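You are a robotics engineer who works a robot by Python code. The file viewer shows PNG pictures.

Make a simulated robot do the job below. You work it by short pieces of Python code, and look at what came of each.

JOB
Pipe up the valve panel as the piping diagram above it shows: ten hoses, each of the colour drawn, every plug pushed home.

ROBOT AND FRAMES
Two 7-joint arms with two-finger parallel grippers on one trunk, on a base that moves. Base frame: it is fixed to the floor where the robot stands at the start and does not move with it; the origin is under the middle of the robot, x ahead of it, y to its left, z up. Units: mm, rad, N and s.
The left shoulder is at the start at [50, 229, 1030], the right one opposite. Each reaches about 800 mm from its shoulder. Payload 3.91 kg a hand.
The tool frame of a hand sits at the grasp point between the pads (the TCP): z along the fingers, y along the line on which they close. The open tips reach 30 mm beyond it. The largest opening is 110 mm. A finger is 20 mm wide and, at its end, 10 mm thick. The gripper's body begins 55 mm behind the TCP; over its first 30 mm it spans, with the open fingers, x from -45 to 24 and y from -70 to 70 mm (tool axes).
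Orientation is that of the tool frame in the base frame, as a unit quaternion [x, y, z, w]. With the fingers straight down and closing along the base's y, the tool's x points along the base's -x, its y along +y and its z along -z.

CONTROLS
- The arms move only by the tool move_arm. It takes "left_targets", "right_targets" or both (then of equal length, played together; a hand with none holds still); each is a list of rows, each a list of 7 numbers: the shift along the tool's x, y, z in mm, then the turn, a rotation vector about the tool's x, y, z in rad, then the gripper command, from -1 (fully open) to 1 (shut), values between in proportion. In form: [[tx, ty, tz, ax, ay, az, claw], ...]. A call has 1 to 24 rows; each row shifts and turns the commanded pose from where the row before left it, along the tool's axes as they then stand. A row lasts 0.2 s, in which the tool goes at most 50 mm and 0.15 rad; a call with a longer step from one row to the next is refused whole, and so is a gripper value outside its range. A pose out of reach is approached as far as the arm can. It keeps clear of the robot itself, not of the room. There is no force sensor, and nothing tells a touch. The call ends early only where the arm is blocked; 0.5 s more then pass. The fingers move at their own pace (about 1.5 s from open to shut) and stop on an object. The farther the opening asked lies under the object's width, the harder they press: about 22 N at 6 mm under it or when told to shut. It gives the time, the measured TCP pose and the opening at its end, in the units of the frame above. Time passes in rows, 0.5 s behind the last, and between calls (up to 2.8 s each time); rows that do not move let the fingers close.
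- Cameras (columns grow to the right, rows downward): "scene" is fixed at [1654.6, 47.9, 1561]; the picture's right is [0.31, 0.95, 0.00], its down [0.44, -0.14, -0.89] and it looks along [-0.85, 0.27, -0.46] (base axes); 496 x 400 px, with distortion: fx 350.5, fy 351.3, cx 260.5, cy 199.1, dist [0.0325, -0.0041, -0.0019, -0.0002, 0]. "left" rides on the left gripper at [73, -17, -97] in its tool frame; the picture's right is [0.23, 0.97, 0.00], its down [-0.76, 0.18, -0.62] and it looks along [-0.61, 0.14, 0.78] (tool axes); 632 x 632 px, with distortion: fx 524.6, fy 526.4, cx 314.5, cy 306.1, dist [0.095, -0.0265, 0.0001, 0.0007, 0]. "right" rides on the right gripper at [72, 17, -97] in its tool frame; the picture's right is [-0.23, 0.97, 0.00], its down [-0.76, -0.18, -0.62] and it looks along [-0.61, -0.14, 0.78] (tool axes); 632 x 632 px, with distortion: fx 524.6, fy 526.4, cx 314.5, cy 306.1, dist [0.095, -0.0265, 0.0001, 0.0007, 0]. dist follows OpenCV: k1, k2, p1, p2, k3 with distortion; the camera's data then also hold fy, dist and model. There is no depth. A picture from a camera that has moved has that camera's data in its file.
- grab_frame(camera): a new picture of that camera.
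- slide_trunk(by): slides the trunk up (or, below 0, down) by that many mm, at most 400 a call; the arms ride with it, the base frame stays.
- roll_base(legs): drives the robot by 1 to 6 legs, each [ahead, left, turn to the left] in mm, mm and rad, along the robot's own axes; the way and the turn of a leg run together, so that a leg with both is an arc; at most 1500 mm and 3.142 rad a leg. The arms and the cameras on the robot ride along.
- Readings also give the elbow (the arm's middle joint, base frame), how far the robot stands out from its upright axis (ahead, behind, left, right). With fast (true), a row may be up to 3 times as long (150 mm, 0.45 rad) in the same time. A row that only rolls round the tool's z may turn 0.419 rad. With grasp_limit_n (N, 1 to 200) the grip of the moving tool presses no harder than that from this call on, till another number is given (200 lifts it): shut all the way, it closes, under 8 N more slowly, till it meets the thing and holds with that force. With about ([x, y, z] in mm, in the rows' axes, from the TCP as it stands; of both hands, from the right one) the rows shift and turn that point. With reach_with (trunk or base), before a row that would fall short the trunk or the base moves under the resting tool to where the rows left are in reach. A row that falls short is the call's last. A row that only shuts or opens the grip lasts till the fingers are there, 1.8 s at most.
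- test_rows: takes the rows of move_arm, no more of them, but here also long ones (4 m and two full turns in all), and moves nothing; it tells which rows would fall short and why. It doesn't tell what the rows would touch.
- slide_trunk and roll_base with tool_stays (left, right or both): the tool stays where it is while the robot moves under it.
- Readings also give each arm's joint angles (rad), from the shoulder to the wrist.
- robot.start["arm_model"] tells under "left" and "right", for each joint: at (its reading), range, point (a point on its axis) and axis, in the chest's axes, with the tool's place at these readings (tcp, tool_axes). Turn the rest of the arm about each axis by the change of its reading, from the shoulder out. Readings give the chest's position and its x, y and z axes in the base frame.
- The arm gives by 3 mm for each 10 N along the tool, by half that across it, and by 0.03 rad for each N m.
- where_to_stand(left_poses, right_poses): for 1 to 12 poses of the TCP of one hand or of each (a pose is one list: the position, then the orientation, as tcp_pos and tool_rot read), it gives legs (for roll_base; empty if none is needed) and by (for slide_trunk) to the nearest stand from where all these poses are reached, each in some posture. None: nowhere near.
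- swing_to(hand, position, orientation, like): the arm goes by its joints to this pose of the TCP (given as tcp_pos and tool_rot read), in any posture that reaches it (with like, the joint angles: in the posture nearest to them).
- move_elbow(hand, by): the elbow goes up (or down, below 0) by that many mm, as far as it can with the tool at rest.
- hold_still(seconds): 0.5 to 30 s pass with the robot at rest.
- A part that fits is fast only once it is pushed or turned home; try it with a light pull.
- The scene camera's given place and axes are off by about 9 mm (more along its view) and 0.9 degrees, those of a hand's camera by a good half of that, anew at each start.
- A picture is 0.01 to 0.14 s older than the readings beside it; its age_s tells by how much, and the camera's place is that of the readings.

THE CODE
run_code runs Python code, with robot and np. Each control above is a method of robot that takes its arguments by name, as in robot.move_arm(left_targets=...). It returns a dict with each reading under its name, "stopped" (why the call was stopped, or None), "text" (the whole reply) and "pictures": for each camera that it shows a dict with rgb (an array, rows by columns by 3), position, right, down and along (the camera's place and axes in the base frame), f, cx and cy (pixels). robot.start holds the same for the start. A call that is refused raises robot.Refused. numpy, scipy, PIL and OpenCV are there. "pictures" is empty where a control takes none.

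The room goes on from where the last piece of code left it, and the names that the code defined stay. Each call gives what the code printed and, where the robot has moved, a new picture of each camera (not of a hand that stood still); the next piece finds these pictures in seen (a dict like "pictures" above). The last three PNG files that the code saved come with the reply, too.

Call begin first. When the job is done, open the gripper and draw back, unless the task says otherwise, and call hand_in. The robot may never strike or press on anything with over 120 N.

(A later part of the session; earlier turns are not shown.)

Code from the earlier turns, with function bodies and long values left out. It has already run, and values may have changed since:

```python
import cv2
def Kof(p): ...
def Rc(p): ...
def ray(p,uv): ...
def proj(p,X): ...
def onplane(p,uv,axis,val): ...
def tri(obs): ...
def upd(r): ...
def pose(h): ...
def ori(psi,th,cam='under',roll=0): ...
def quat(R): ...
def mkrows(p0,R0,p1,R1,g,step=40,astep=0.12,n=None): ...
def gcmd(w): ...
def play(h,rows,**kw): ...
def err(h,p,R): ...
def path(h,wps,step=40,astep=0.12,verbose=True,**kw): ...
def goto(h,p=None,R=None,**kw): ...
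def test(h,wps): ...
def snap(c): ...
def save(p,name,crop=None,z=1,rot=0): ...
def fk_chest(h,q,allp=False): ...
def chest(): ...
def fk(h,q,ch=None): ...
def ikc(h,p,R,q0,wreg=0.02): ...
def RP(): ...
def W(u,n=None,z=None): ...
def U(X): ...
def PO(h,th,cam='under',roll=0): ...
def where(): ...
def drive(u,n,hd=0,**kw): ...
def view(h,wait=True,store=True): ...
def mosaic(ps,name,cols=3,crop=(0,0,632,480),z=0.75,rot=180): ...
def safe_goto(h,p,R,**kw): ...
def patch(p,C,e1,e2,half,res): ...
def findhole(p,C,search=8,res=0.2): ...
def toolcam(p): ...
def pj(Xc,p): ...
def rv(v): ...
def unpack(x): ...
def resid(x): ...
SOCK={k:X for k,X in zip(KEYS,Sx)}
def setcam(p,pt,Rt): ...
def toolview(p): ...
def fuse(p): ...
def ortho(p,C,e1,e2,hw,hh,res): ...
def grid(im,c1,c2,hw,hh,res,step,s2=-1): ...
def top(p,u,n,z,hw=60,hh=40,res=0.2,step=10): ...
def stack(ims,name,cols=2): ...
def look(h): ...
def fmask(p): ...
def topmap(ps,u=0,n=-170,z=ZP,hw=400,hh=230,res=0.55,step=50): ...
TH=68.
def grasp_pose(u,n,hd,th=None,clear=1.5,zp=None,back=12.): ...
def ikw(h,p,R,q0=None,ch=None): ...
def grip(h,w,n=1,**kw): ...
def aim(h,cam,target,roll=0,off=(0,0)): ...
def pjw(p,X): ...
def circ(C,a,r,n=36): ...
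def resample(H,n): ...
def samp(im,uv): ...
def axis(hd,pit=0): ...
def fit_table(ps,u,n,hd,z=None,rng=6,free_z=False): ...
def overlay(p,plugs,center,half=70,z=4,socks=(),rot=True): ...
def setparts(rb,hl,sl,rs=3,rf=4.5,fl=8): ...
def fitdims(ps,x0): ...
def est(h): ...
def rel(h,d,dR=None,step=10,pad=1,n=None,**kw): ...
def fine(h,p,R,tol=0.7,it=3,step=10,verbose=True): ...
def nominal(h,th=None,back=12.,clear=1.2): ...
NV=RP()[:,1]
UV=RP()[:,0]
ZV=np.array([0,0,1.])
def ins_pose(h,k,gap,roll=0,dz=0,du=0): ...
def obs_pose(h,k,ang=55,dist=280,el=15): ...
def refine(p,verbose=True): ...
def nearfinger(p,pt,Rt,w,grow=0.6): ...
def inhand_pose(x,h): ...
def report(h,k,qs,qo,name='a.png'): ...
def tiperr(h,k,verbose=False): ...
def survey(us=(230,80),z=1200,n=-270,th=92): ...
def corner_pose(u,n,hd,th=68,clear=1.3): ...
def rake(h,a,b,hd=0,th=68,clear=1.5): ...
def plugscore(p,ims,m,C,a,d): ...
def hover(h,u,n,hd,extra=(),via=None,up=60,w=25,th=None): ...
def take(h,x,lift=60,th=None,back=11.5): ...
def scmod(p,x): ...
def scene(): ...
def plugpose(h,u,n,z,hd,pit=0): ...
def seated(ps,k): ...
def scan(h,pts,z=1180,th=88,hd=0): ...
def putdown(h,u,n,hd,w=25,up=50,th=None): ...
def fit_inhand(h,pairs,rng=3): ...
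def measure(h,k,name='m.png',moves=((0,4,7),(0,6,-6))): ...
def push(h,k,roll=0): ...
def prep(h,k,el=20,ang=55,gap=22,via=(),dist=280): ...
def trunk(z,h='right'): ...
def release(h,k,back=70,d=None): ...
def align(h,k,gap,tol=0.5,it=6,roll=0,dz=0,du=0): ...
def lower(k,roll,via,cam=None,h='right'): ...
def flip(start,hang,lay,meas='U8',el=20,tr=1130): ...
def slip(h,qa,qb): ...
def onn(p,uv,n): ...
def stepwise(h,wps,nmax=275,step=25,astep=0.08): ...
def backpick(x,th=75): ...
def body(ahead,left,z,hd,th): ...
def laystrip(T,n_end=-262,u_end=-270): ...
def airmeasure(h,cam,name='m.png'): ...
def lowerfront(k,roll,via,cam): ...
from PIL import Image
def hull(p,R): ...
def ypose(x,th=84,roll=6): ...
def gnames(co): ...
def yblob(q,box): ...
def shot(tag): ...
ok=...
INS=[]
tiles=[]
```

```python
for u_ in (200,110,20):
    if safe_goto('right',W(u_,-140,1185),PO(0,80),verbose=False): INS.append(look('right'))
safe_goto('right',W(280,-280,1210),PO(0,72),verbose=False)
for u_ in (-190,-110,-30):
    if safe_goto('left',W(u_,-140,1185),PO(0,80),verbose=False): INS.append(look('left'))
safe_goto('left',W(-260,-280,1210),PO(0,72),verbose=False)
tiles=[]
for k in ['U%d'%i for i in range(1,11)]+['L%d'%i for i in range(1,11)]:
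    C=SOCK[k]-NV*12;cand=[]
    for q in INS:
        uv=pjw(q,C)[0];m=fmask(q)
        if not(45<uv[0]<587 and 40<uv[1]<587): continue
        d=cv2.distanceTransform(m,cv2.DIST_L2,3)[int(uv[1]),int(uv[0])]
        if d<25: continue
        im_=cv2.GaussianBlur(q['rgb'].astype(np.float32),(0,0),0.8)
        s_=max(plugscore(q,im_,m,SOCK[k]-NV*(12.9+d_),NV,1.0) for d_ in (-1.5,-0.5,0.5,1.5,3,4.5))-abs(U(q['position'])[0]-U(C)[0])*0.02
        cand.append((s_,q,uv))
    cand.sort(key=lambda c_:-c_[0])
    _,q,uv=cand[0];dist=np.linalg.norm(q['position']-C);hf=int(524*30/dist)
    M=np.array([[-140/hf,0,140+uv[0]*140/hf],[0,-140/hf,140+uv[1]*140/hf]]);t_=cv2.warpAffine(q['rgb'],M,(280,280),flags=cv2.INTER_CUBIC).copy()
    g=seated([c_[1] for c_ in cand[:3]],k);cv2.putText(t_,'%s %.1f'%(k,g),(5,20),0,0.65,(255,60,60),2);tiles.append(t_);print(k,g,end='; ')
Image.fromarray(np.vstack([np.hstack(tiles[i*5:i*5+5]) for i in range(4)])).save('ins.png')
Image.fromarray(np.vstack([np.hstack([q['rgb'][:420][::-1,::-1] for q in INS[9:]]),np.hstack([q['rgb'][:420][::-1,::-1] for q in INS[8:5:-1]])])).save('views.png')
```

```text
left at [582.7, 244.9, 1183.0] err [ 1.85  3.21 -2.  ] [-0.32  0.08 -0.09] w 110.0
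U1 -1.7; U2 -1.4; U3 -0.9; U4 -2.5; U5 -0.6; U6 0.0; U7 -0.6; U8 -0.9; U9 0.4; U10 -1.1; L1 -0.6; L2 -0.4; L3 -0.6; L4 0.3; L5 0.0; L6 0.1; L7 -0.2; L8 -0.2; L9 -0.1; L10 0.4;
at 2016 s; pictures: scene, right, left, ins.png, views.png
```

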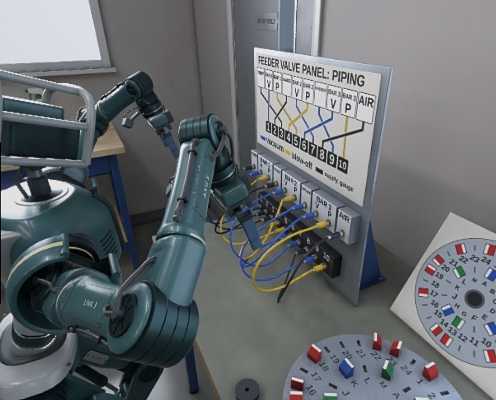

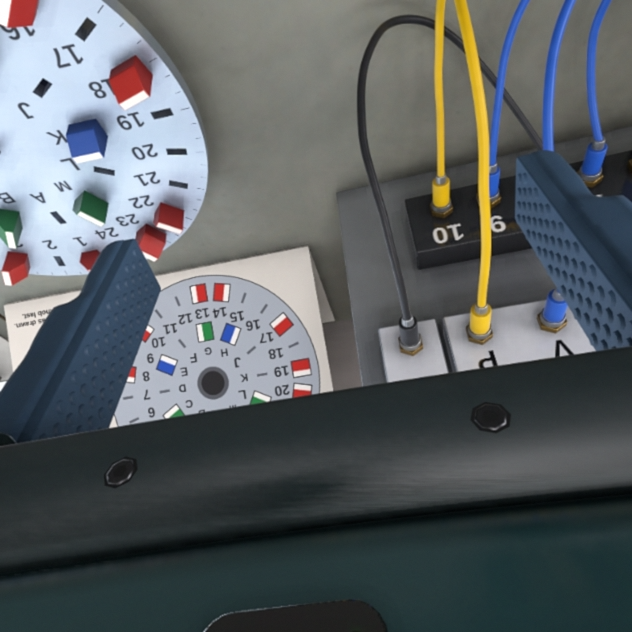

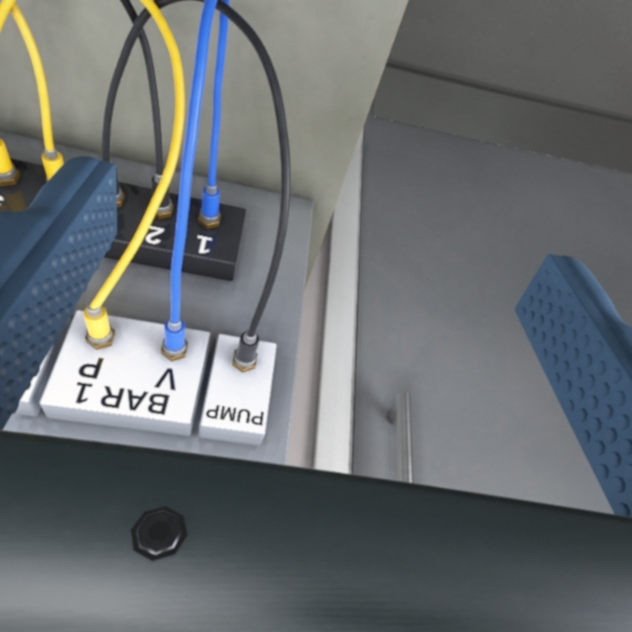

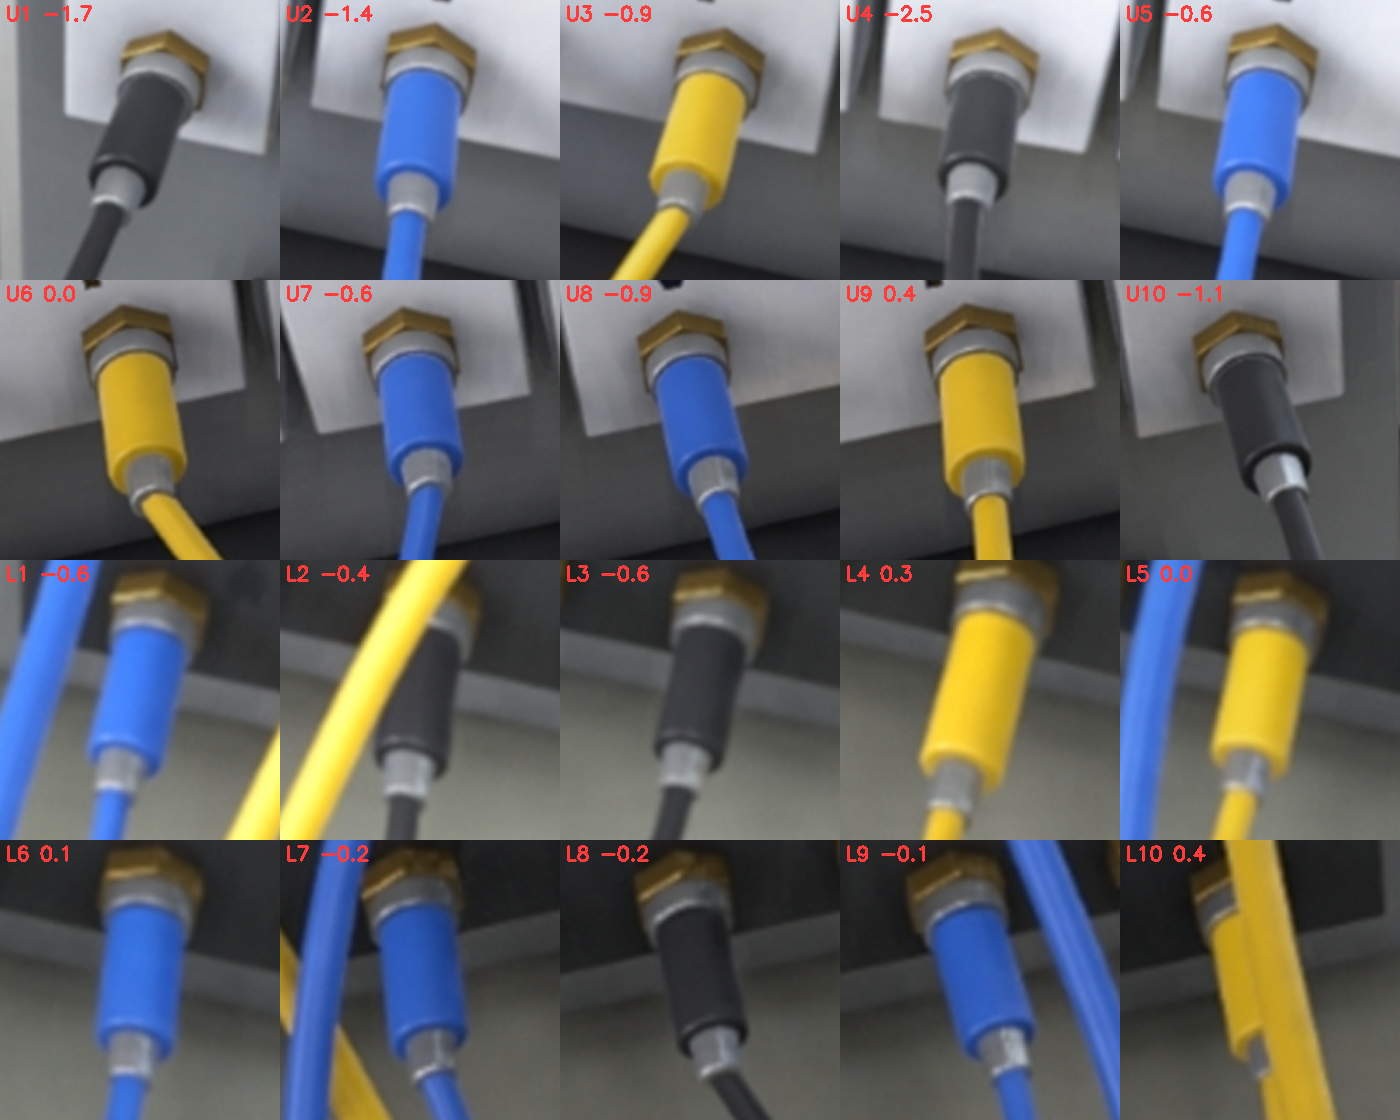

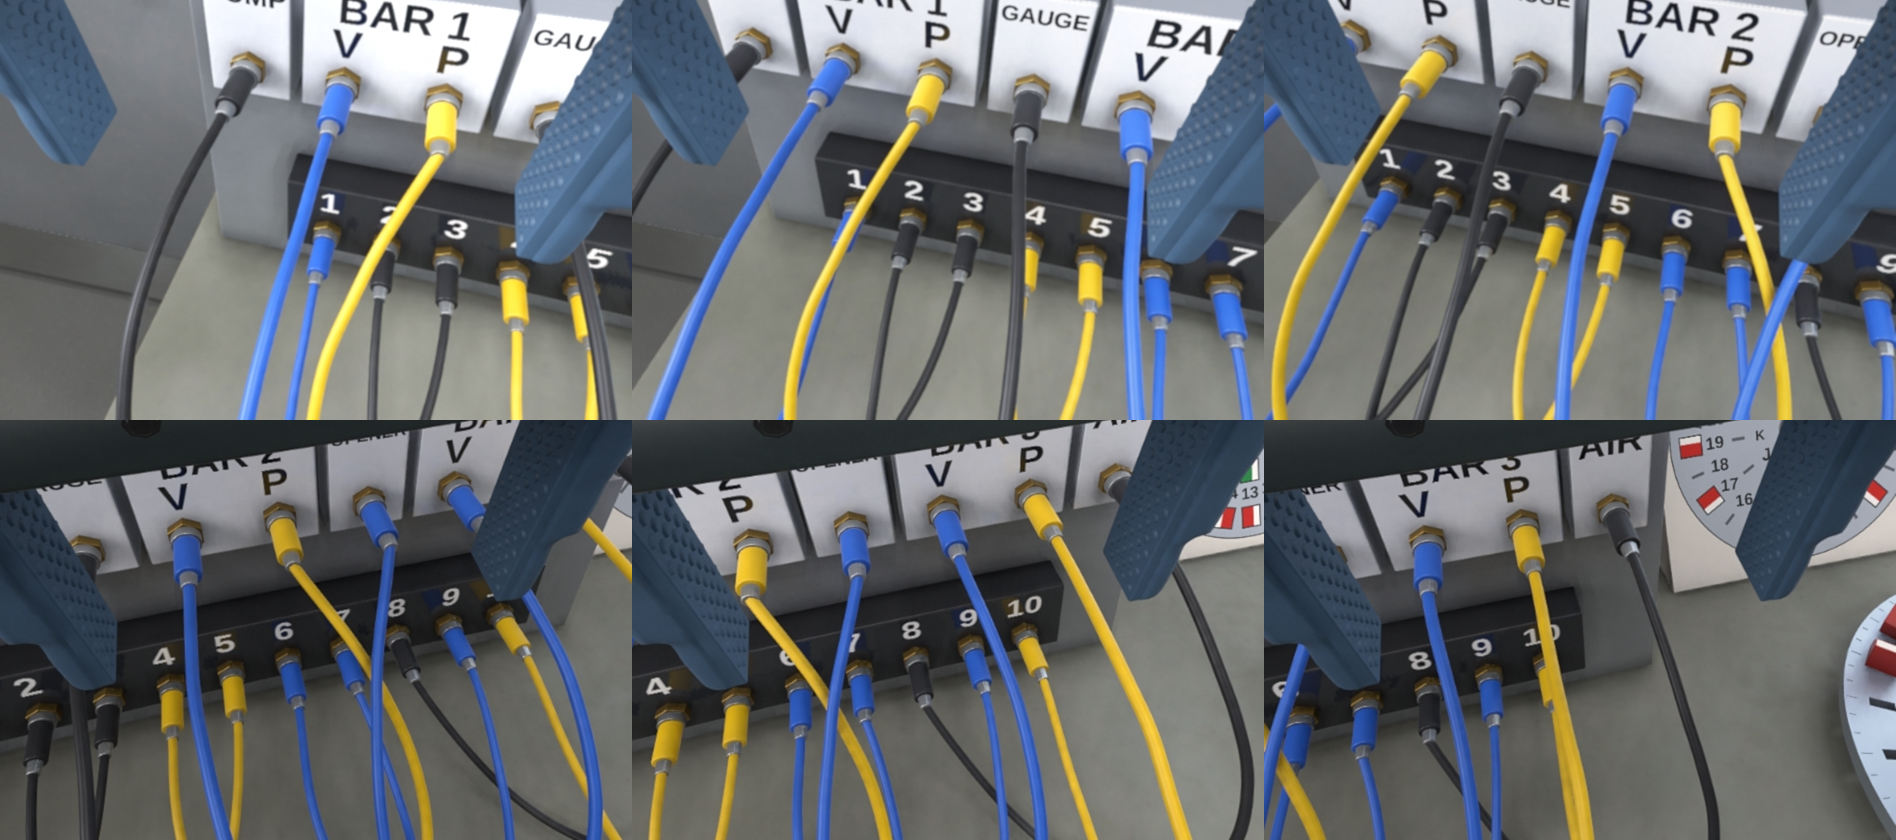

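```python
drive(0,-860)
F=[]
if safe_goto('right',*aim('right',W(30,-560,1260),W(0,45,1330)),verbose=False): F.append(look('right'))
if safe_goto('right',*aim('right',W(40,-520,1230),W(20,-110,960)),verbose=False): F.append(look('right'))
d_=ortho(F[0],W(0,43,1340),UV,-ZV,310,190,0.5)
Image.fromarray(d_).save('diag.png')
Image.fromarray(cv2.resize(F[1]['rgb'][:440][::-1,::-1],None,fx=2.2,fy=2.2,interpolation=cv2.INTER_CUBIC)).save('loops.png')
safe_goto('right',W(220,-520,1190),PO(0,72),verbose=False)
upd(robot.hold_still(seconds=2));where()
```

```text
chest [   0.34 -859.63 1124.5 ] hd 0.753194727207358
left [-263.43 -493.72 1209.6 ] elbow [-487.55 -688.92 1246.  ] [2.334, 1.044, -1.534, 1.967, 1.955, -1.862, 0.983] 110.0
right [ 280.48 -488.59 1208.2 ] elbow [ 496.59 -691.67 1236.3 ] [2.36, 1.103, -1.562, 1.958, 1.944, -1.881, 0.922] 110.1
chest [   0.39 -859.94 1124.  ] hd 0.753194727207358
left [-263.38 -494.03 1209.4 ] elbow [-487.55 -688.92 1246.  ] [2.335, 1.042, -1.534, 1.967, 1.957, -1.864, 0.983] 110.0
right [ 220.53 -520.68 1192.8 ] elbow [ 478.8  -668.75 1250.1 ] [2.321, 1.005, -1.48, 2.103, 2.018, -1.843, 1.183] 110.1
at 2027 s; pictures: scene, right, left, diag.png, loops.png
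```

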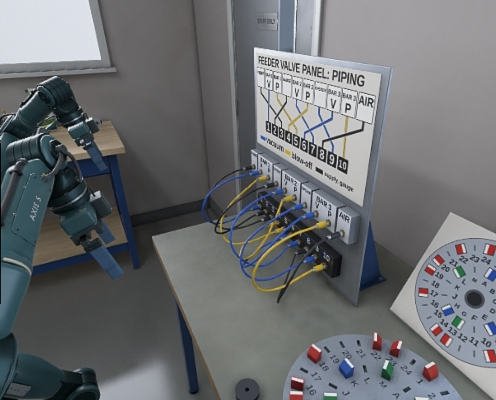

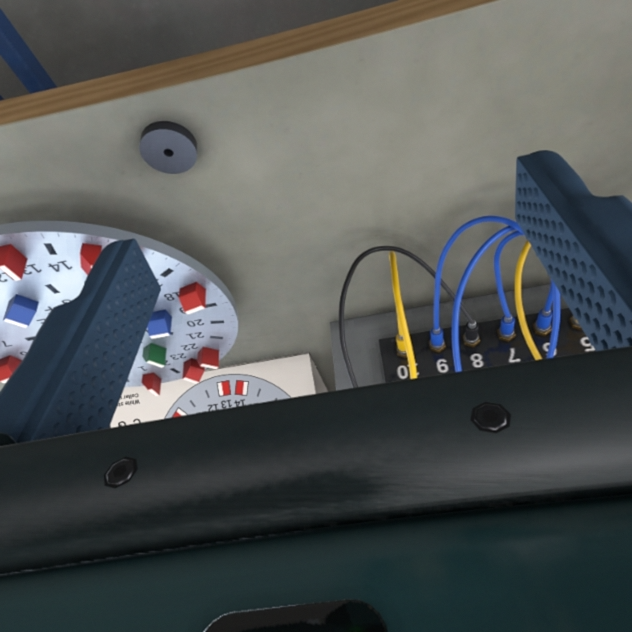

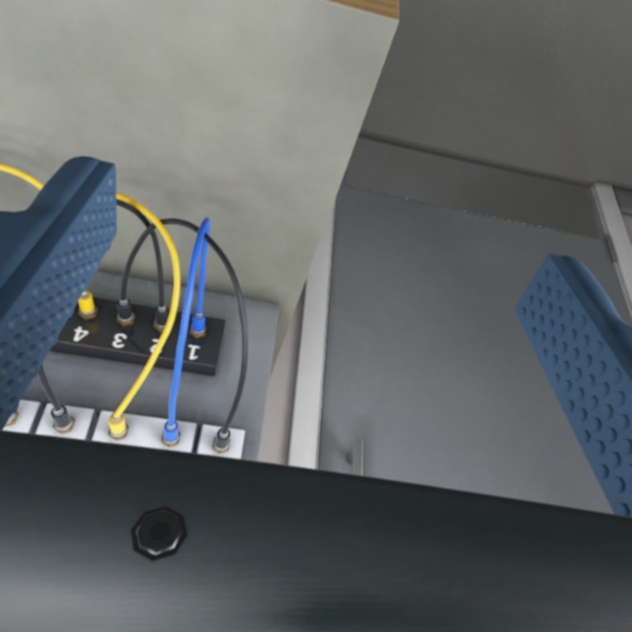

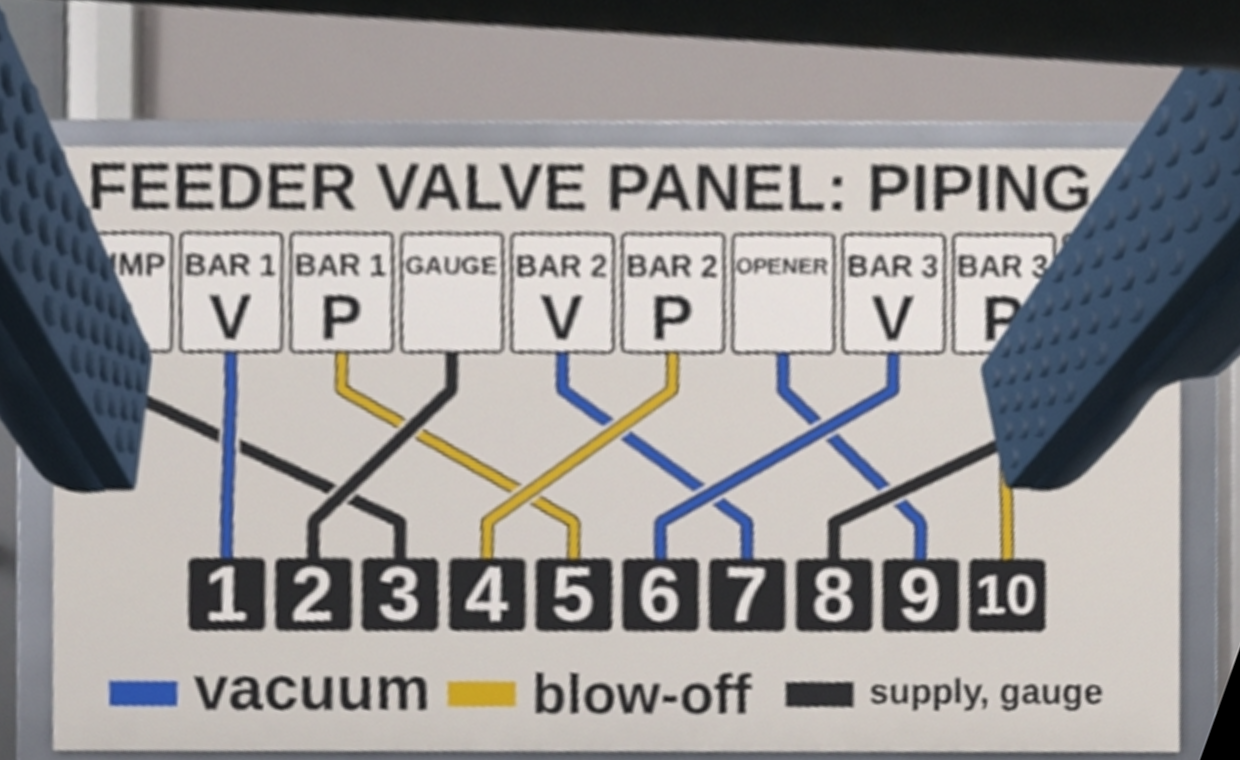

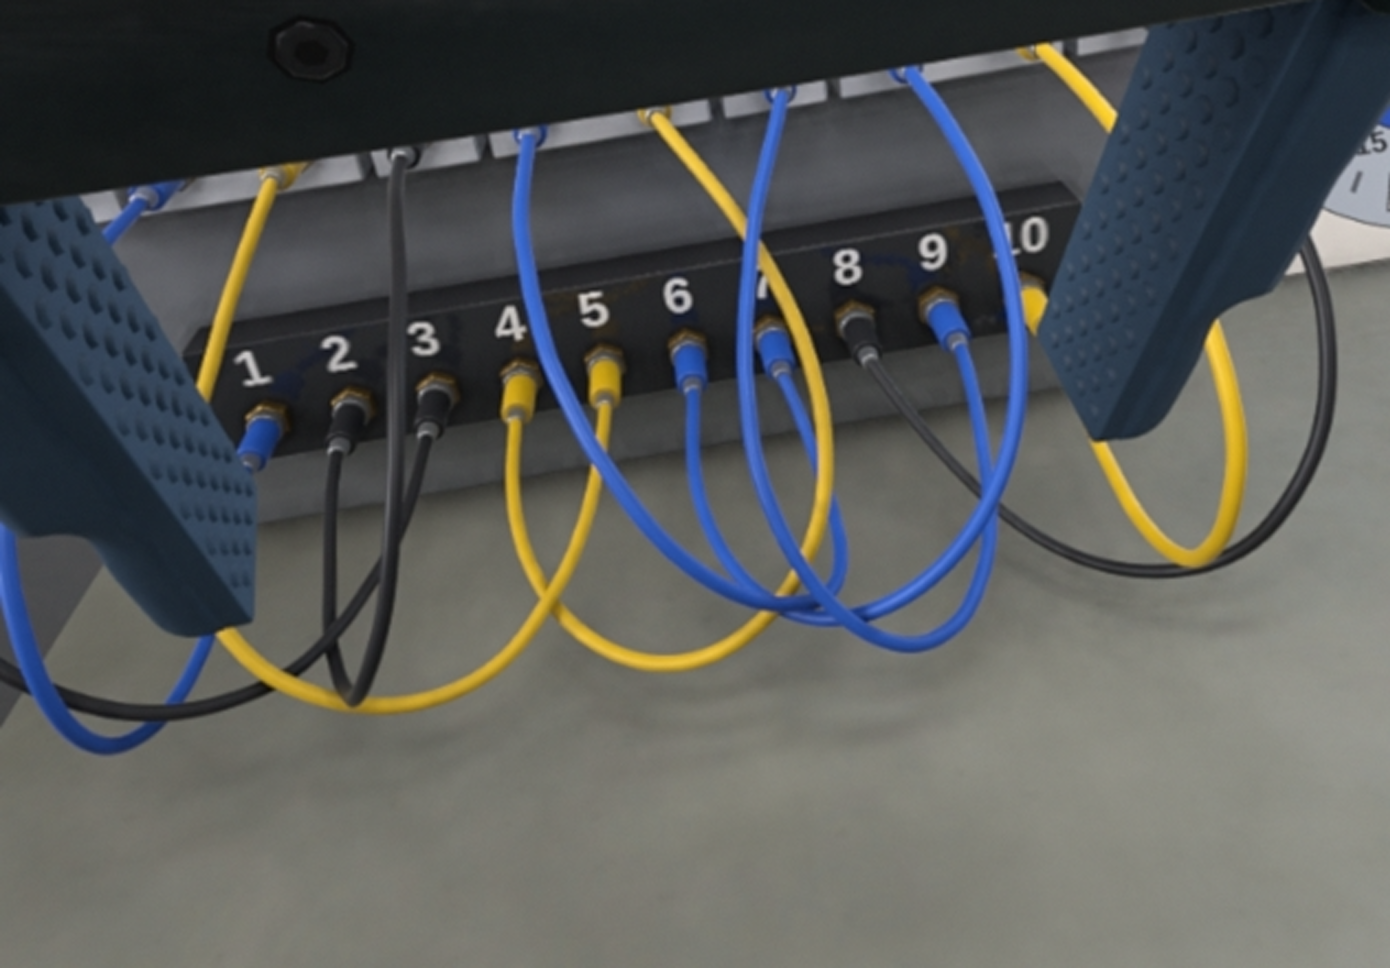

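Request:
hand_in()

```text
Handed in.
```

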